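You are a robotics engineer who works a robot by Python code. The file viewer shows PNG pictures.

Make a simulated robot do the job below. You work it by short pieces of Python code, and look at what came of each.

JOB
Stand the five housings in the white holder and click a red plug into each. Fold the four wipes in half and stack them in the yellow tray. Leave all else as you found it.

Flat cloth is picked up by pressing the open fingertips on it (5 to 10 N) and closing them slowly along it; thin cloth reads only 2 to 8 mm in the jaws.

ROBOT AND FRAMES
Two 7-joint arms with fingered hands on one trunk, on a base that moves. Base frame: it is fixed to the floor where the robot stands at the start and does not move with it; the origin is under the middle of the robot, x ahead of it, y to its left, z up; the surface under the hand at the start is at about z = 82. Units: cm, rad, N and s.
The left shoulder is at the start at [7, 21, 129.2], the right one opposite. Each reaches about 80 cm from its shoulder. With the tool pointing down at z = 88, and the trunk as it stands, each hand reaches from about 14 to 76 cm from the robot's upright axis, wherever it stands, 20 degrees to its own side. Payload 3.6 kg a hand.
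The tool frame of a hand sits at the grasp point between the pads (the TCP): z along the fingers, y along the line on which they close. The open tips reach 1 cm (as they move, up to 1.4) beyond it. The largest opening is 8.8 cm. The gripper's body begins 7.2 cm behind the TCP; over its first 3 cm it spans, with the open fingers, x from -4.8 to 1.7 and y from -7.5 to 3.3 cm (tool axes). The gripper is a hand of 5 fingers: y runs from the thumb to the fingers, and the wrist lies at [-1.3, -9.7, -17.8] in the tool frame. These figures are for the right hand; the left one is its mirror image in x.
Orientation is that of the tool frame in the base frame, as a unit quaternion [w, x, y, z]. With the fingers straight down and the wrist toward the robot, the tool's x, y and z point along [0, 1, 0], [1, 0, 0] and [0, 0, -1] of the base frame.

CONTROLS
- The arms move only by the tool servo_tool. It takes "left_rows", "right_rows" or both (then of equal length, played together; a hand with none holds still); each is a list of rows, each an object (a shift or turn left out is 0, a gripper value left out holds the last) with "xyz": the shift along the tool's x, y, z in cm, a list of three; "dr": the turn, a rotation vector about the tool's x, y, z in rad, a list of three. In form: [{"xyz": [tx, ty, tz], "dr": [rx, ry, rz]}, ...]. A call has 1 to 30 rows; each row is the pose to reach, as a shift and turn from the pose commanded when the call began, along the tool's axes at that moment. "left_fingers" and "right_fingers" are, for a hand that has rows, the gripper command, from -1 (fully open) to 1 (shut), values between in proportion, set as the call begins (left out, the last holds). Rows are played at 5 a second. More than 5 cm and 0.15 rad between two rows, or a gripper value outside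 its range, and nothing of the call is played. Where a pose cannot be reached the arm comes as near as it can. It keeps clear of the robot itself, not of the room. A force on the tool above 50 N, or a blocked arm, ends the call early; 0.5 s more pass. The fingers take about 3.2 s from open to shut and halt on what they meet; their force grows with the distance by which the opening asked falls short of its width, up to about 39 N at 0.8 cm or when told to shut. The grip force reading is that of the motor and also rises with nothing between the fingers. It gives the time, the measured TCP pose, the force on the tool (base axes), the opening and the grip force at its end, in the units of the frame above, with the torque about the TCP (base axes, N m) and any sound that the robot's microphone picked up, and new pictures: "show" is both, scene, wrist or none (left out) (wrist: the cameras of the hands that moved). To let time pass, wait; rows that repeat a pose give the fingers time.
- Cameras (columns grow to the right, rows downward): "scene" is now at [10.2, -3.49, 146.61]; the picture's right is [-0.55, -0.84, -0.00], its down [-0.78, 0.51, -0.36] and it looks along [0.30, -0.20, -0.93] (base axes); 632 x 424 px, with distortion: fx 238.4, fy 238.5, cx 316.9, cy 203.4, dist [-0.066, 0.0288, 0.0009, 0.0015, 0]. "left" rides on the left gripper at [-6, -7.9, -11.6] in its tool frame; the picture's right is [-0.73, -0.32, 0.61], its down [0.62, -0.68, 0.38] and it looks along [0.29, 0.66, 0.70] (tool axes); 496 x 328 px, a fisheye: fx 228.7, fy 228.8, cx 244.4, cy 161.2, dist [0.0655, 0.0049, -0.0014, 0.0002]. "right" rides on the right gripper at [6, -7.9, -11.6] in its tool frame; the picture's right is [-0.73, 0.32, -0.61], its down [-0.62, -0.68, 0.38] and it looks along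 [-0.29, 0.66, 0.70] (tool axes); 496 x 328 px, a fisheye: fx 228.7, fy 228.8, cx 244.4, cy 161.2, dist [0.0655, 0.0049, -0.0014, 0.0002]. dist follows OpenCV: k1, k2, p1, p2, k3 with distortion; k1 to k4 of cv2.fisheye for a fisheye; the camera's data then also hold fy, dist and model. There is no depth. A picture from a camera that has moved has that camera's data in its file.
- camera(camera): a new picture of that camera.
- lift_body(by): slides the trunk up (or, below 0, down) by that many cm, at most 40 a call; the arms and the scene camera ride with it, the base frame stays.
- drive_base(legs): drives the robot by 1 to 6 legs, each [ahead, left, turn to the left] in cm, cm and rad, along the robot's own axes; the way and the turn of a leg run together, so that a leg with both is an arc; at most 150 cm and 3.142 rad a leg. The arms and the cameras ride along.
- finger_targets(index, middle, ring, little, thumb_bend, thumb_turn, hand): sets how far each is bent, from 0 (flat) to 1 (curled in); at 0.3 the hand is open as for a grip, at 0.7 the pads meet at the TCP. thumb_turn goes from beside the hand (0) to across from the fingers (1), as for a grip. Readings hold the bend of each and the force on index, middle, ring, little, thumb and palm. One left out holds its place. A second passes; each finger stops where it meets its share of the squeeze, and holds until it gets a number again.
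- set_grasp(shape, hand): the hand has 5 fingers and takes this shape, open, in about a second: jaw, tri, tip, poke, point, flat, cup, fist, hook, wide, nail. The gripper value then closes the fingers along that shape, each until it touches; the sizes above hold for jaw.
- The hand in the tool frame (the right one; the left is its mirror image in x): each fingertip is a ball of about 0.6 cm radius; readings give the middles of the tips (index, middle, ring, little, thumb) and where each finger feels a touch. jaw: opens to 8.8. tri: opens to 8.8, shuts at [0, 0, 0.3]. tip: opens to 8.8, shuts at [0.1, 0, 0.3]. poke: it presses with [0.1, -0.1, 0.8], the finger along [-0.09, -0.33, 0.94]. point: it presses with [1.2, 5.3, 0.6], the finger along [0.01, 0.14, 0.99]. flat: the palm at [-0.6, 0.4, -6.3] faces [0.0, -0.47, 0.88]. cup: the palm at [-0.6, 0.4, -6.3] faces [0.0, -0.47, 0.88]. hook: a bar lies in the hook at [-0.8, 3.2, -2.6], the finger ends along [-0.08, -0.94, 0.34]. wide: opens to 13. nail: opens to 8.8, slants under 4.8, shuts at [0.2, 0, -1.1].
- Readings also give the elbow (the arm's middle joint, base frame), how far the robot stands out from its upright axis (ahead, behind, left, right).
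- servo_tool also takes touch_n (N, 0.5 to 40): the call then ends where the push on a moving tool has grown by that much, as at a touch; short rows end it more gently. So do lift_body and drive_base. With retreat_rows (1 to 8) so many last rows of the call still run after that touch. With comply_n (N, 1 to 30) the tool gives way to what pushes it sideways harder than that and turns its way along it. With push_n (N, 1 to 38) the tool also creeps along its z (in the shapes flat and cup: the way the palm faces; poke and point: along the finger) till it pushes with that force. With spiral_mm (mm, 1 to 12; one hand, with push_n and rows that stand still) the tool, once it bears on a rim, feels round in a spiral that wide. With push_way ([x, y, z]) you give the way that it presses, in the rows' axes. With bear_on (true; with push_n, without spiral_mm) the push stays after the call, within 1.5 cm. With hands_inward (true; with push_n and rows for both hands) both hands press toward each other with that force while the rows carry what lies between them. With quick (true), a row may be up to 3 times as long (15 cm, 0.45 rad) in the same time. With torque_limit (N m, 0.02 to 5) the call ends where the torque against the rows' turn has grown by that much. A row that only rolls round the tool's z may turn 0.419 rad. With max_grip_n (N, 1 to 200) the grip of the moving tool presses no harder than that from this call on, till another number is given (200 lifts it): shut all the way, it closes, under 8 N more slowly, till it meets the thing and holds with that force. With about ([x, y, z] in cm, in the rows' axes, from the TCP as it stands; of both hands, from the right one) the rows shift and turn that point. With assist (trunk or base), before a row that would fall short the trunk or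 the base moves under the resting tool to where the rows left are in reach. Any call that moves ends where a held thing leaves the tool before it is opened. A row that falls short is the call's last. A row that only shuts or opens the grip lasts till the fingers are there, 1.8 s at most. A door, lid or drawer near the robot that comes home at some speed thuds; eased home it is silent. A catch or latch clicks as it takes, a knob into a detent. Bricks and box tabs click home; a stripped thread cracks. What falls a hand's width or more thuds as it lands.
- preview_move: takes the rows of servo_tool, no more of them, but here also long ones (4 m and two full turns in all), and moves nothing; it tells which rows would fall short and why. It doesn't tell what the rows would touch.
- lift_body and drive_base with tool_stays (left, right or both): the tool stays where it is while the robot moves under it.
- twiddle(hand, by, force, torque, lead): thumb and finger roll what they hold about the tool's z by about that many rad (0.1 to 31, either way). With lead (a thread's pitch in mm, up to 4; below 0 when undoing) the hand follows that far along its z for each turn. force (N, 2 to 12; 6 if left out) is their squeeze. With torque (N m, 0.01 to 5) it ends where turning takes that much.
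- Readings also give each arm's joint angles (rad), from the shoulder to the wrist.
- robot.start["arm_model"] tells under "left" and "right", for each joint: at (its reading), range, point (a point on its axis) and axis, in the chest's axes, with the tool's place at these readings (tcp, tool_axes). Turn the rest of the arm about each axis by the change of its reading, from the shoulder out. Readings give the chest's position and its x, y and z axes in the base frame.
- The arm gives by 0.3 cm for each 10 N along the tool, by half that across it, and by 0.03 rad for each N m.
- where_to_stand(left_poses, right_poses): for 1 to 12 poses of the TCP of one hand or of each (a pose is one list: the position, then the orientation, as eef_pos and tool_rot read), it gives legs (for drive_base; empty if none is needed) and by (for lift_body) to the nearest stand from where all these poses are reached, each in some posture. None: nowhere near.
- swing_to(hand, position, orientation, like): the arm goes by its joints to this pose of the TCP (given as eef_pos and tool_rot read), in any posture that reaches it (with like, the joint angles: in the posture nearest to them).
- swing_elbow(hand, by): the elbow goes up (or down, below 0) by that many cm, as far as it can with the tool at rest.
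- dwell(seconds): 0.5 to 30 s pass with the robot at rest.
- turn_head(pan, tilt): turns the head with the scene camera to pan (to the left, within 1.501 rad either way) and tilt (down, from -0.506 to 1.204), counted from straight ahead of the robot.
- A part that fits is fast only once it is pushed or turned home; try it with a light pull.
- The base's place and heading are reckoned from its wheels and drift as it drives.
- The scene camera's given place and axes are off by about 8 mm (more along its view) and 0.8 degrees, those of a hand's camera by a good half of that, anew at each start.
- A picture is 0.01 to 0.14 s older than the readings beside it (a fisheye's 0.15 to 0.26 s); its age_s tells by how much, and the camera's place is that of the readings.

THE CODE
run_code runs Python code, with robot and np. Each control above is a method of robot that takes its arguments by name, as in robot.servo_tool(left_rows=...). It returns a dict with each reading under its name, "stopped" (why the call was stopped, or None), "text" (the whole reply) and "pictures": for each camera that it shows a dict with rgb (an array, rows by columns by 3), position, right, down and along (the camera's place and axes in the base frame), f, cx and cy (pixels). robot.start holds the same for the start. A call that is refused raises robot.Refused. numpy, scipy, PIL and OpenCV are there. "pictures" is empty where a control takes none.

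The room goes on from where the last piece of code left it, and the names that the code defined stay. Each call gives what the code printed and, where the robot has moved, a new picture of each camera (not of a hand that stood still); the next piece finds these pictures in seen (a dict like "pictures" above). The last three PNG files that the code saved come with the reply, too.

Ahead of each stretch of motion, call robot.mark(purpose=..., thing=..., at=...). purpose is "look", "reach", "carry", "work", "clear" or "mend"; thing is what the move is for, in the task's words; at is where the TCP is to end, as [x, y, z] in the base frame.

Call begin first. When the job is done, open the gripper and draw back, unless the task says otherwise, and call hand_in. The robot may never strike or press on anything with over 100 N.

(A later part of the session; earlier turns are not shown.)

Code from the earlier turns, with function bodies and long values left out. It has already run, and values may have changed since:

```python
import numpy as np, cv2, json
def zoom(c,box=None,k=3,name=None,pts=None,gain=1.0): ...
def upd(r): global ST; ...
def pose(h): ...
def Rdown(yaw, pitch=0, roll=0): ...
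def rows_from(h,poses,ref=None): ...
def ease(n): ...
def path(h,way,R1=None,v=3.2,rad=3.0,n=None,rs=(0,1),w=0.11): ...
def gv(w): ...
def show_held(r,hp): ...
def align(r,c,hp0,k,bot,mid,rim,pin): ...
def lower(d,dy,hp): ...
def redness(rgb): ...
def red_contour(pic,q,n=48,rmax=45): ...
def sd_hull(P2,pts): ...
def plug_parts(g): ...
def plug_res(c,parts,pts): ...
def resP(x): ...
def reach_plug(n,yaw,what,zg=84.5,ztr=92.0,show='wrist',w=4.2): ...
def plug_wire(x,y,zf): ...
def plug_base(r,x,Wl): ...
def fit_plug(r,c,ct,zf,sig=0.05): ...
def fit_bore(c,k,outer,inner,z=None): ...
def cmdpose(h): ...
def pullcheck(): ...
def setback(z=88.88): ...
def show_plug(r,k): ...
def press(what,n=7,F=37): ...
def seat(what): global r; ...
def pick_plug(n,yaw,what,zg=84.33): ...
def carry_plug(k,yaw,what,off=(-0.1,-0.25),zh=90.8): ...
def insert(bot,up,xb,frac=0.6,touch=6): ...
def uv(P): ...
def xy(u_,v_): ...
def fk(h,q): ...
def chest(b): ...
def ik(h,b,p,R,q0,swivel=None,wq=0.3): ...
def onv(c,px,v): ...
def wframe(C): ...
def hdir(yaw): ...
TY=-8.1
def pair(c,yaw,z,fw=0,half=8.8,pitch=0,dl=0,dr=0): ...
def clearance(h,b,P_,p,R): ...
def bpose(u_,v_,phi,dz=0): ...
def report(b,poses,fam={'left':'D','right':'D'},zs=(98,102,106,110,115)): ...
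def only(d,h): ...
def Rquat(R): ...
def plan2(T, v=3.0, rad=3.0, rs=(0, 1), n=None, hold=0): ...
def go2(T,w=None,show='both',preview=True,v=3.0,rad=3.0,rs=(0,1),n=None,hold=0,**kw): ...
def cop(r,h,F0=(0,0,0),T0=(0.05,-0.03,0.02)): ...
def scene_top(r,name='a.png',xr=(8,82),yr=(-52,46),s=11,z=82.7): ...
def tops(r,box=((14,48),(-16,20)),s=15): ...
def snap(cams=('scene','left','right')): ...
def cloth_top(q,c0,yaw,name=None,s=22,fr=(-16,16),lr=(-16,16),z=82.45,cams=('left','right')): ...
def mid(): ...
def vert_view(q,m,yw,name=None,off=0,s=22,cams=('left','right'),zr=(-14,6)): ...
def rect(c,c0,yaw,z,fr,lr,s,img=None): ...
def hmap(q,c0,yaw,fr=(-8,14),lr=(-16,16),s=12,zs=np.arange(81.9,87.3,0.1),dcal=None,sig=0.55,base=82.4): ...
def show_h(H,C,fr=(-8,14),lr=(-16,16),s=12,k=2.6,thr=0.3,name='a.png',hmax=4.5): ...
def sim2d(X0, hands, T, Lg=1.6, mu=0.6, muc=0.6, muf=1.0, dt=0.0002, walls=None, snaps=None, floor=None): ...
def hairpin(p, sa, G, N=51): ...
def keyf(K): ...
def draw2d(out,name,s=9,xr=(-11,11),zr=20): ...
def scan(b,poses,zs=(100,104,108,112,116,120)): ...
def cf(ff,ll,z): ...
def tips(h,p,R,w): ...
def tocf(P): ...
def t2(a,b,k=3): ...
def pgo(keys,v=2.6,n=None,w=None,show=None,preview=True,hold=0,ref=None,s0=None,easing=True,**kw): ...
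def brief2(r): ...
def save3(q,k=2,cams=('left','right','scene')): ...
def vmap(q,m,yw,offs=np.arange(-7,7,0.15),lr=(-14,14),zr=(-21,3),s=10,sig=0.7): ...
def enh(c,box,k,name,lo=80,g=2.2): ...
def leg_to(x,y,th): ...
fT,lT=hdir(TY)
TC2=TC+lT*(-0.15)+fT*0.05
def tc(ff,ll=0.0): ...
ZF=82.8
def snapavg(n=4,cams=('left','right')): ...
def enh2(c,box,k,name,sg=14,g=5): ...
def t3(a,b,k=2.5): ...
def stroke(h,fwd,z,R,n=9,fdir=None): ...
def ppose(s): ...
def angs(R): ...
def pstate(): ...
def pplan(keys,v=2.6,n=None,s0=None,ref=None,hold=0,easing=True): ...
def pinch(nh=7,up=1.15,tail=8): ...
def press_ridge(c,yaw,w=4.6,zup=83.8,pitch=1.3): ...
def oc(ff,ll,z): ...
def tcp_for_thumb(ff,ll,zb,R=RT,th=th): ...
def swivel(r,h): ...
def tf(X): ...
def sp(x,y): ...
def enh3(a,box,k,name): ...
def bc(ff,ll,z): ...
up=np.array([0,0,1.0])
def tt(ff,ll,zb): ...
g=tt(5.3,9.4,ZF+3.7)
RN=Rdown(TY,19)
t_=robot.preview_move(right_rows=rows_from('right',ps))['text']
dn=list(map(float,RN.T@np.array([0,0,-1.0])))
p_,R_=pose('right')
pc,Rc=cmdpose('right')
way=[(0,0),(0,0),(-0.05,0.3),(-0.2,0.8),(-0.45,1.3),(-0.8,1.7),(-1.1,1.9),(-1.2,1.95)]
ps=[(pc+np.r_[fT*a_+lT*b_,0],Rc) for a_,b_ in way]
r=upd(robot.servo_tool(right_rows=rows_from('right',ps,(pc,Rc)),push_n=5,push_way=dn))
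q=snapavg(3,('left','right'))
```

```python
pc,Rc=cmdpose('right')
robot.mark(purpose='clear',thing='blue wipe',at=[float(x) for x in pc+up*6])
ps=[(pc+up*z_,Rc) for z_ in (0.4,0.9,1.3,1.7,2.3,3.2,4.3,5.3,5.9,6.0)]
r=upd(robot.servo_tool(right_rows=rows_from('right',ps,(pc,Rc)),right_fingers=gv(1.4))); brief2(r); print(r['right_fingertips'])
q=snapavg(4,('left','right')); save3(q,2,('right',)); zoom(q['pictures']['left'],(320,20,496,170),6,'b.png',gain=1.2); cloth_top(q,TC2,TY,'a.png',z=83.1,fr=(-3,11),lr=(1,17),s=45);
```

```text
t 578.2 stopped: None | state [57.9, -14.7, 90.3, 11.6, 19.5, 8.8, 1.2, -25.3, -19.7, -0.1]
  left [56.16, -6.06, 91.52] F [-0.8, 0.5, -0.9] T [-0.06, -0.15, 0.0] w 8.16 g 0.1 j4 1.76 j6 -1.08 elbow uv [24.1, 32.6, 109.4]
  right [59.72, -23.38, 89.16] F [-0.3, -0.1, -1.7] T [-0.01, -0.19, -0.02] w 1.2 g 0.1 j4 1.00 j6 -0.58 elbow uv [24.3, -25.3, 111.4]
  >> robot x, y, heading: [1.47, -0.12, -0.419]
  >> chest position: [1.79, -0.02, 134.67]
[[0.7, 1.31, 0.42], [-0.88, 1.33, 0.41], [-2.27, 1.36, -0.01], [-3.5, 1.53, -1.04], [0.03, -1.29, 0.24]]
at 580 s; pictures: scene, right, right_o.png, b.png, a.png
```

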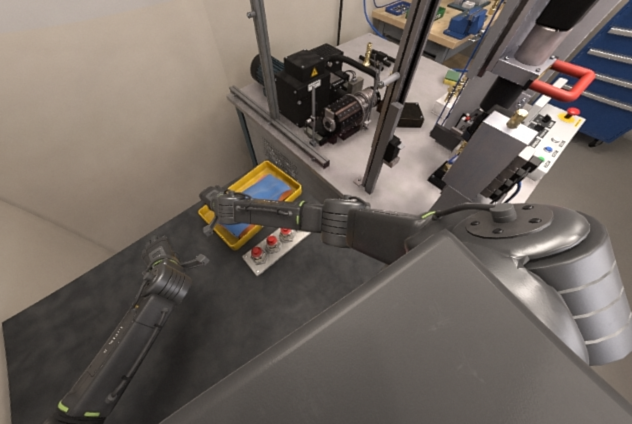

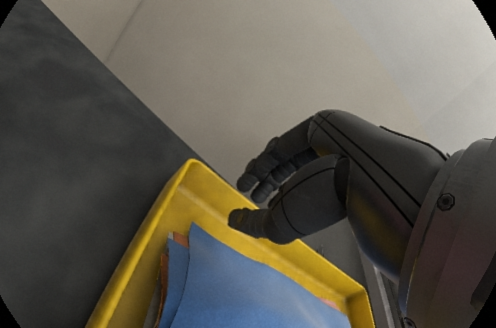

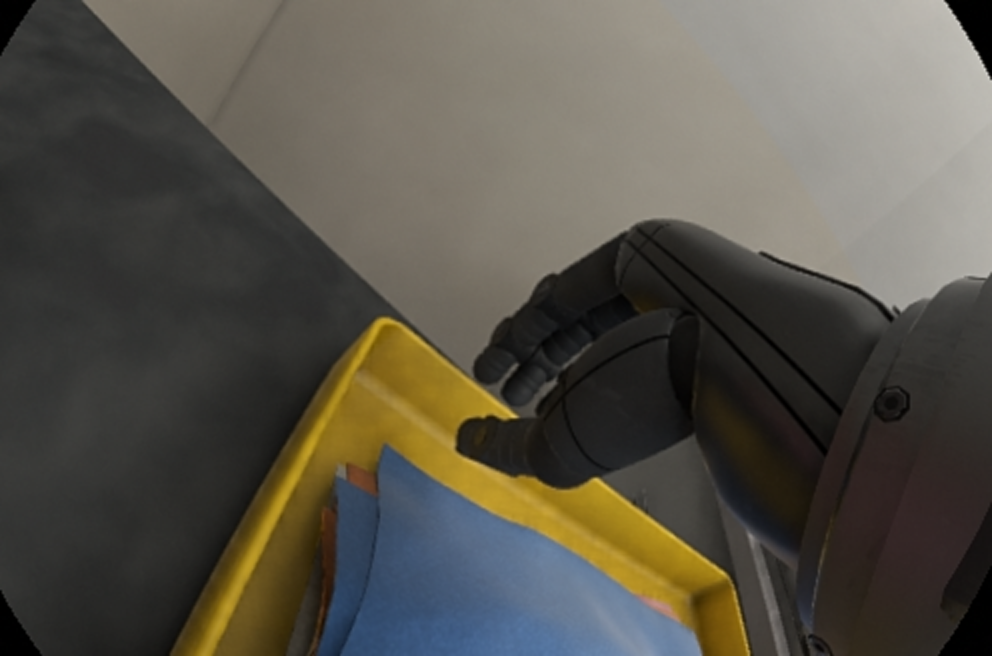

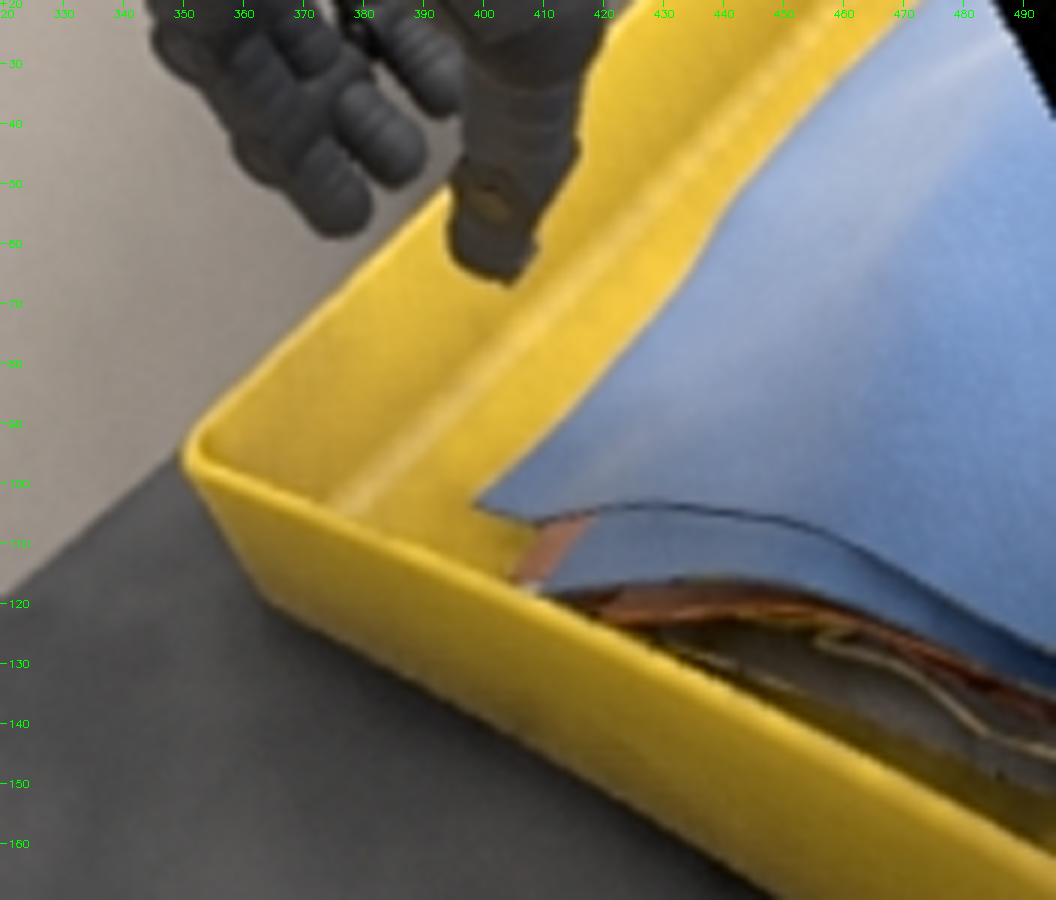

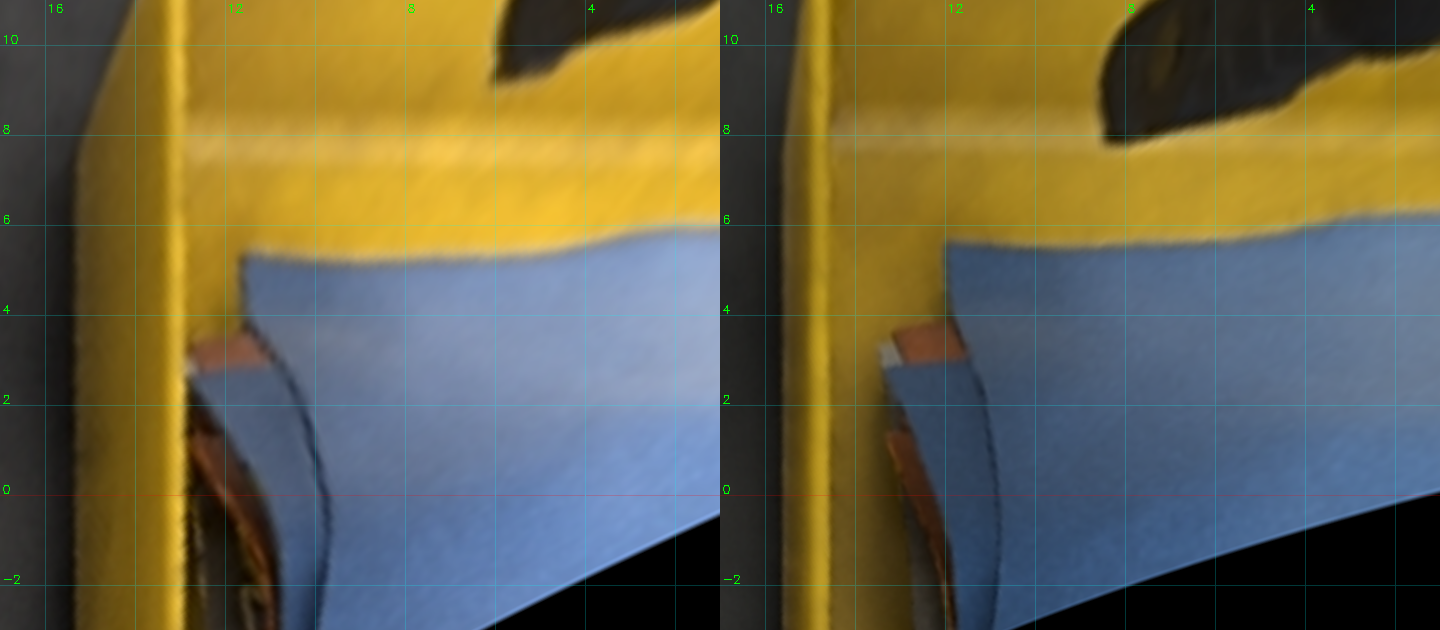

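```python
gL=np.r_[xy(55,20),102.0]; gR=np.r_[xy(52,-8),104.0]
robot.mark(purpose='clear',thing='wipes in the yellow tray',at=[float(x) for x in gR])
pR=pose('right')[0]
T={'left':([gL],Rdown(-14,22)),'right':([pR+up*6+np.array([-1,0.5,0]),gR],Rdown(-14,20))}
r=go2(T,w=8.8,show=None,v=2.4,rad=3.0)
q=snapavg(6,('right','scene')); save3(q,2,('right',)); zoom(q['pictures']['scene'],(180,140,340,290),7,'b.png'); cloth_top(q,TC2,TY,'a.png',z=85.0,fr=(-12,12),lr=(-17,17),s=22,cams=('right','scene'));
```

```text
t 583.5 stopped: None
left [58.25, 6.32, 101.95] yaw -14.1 z-axis [ 0.363 -0.092 -0.927] F [-0.8, 0.1, -0.1] T [0.0, -0.08, 0.02] w 8.16 g 0.0 ff [0.0, 0.1, 0.0, 0.0, 0.0, 0.0]
   tips [[-0.47, 4.87, 0.3], [0.94, 4.98, 0.25], [2.29, 5.01, -0.03], [3.58, 4.81, -1.6], [-0.04, -5.06, 0.17]] q [0.19, 1.077, -0.695, 2.15, -0.086, -1.044, 1.339] elbow [31.9, 38.1, 119.2]
right [48.6, -20.08, 104.03] yaw -13.8 z-axis [ 0.328 -0.086 -0.941] F [-0.2, -0.2, -1.2] T [0.01, -0.15, 0.03] w 8.07 g 0.0 ff [0.0, 0.0, 0.1, 0.1, 0.1, 0.0]
   tips [[0.48, 5.03, 0.2], [-0.97, 4.97, 0.23], [-2.27, 5.03, 0.02], [-3.61, 4.48, -1.51], [0.0, -4.99, 0.1]] q [0.543, 0.321, -1.019, 1.95, -0.145, -1.325, 0.949] elbow [11.5, -35.5, 109.9]
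  >> left joints allow a turn about the tool's z of: [0.873, -1.047]
  >> right joints allow a turn about the tool's z of: [0.349, -4.363]
  >> stops so far: 1
elbows uv [[21.9, 44.6, 119.2], [19.6, -31.7, 109.9]]
at 586 s; pictures: scene, right, left, right_o.png, b.png, a.png
```

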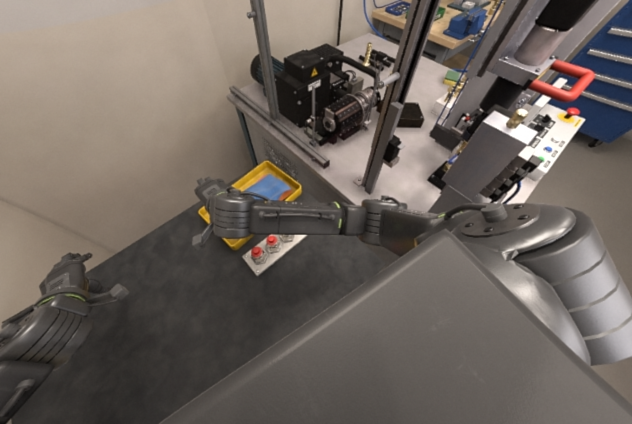

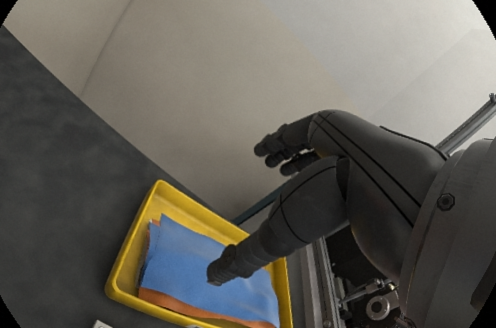

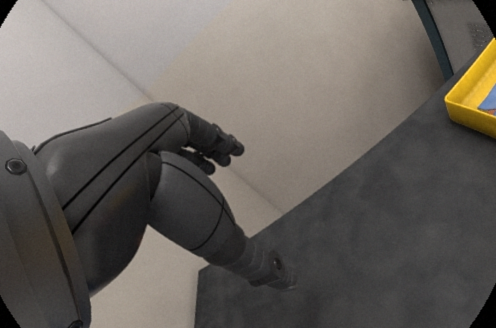

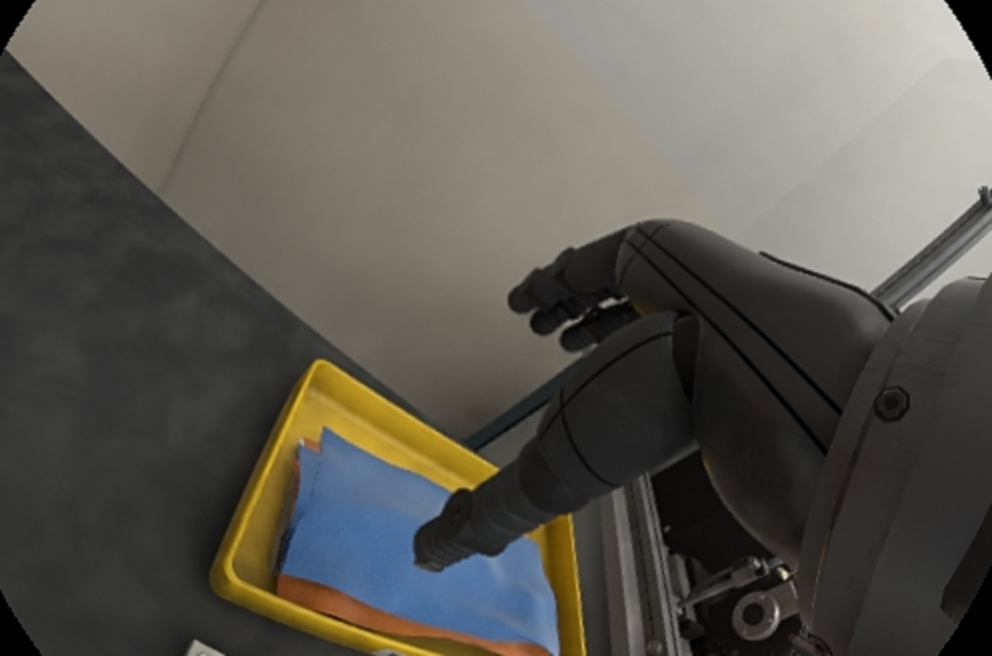

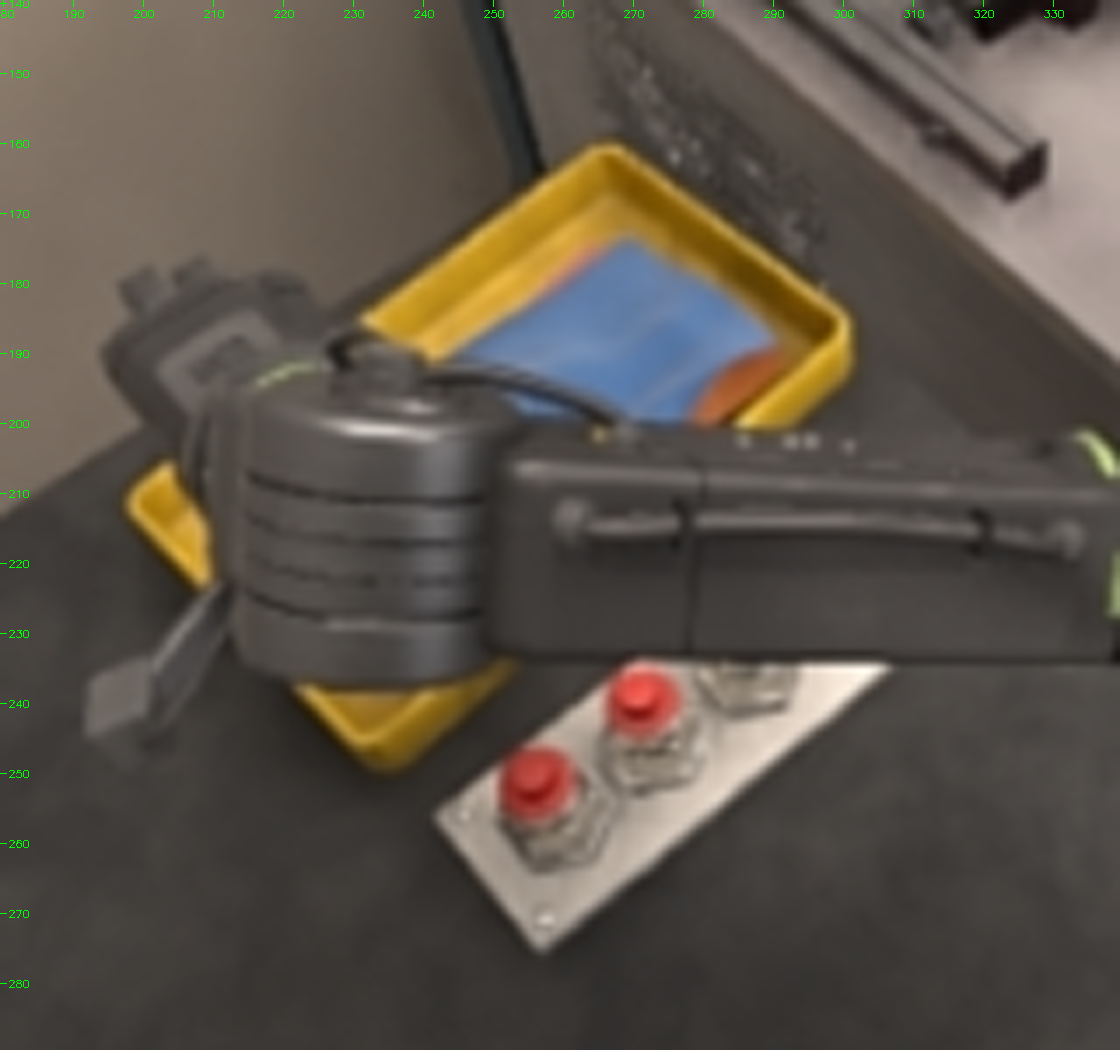

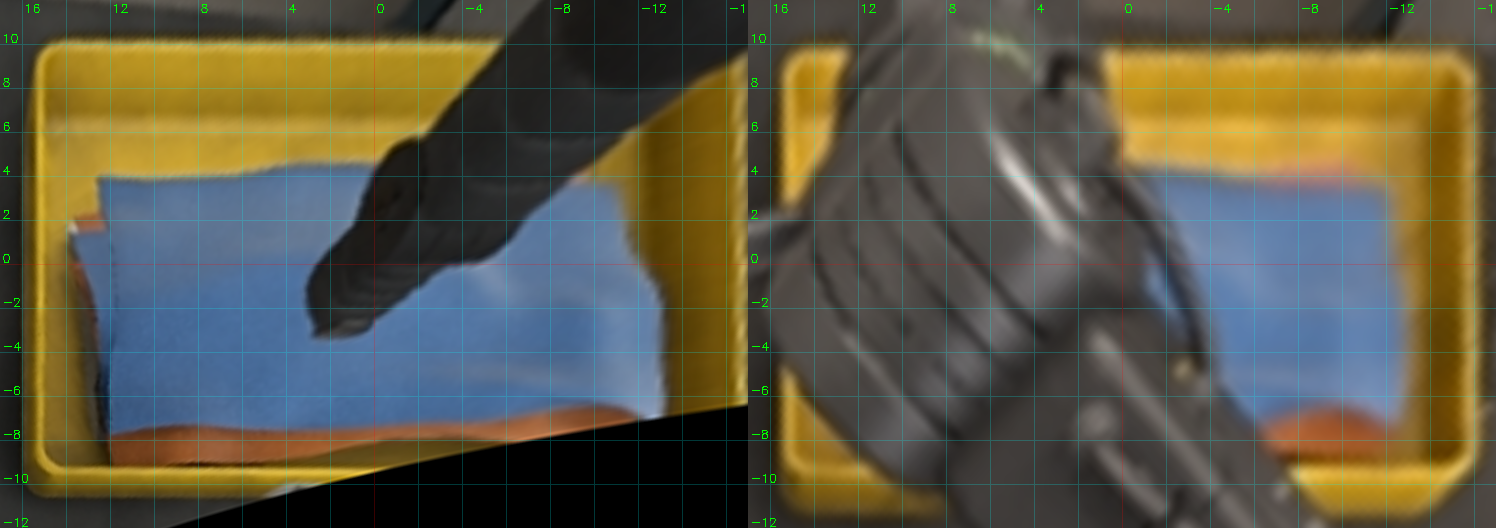

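```python
robot.mark(purpose='clear',thing='wall',at=[float(x) for x in pose('left')[0]])
r=upd(robot.swing_elbow(hand='left',by=-7)); brief2(r)
```

```text
t 587.3 stopped: None | state [53.4, -6.9, 103.0, -20.0, 20.8, 14.0, -1.0, 5.8, 6.3, -0.0]
  left [58.19, 6.26, 102.0] F [-0.5, 0.5, 0.2] T [-0.01, -0.03, 0.01] w 8.16 g 0.2 j4 2.15 j6 -1.02 elbow uv [17.1, 40.3, 112.3]
  right [48.57, -20.11, 104.03] F [0.0, -0.2, -1.1] T [0.01, -0.11, 0.04] w 8.07 g 0.1 j4 1.95 j6 -1.32 elbow uv [19.6, -31.7, 109.9]
  >> robot x, y, heading: [1.47, -0.12, -0.419]
  >> chest position: [1.69, 0.02, 134.72]
at 587 s; pictures: scene
```

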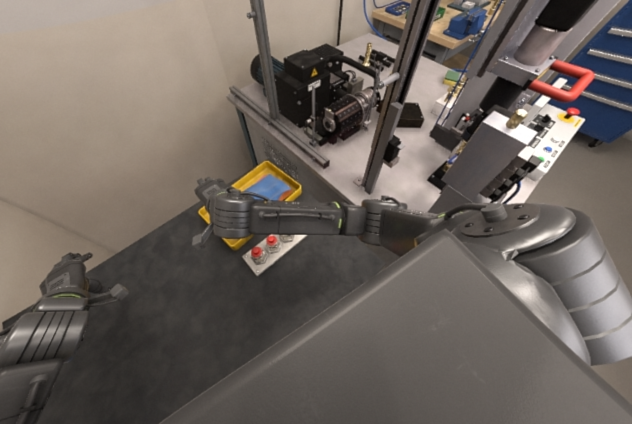

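Request:
hand_in()

```text
Handed in.
```

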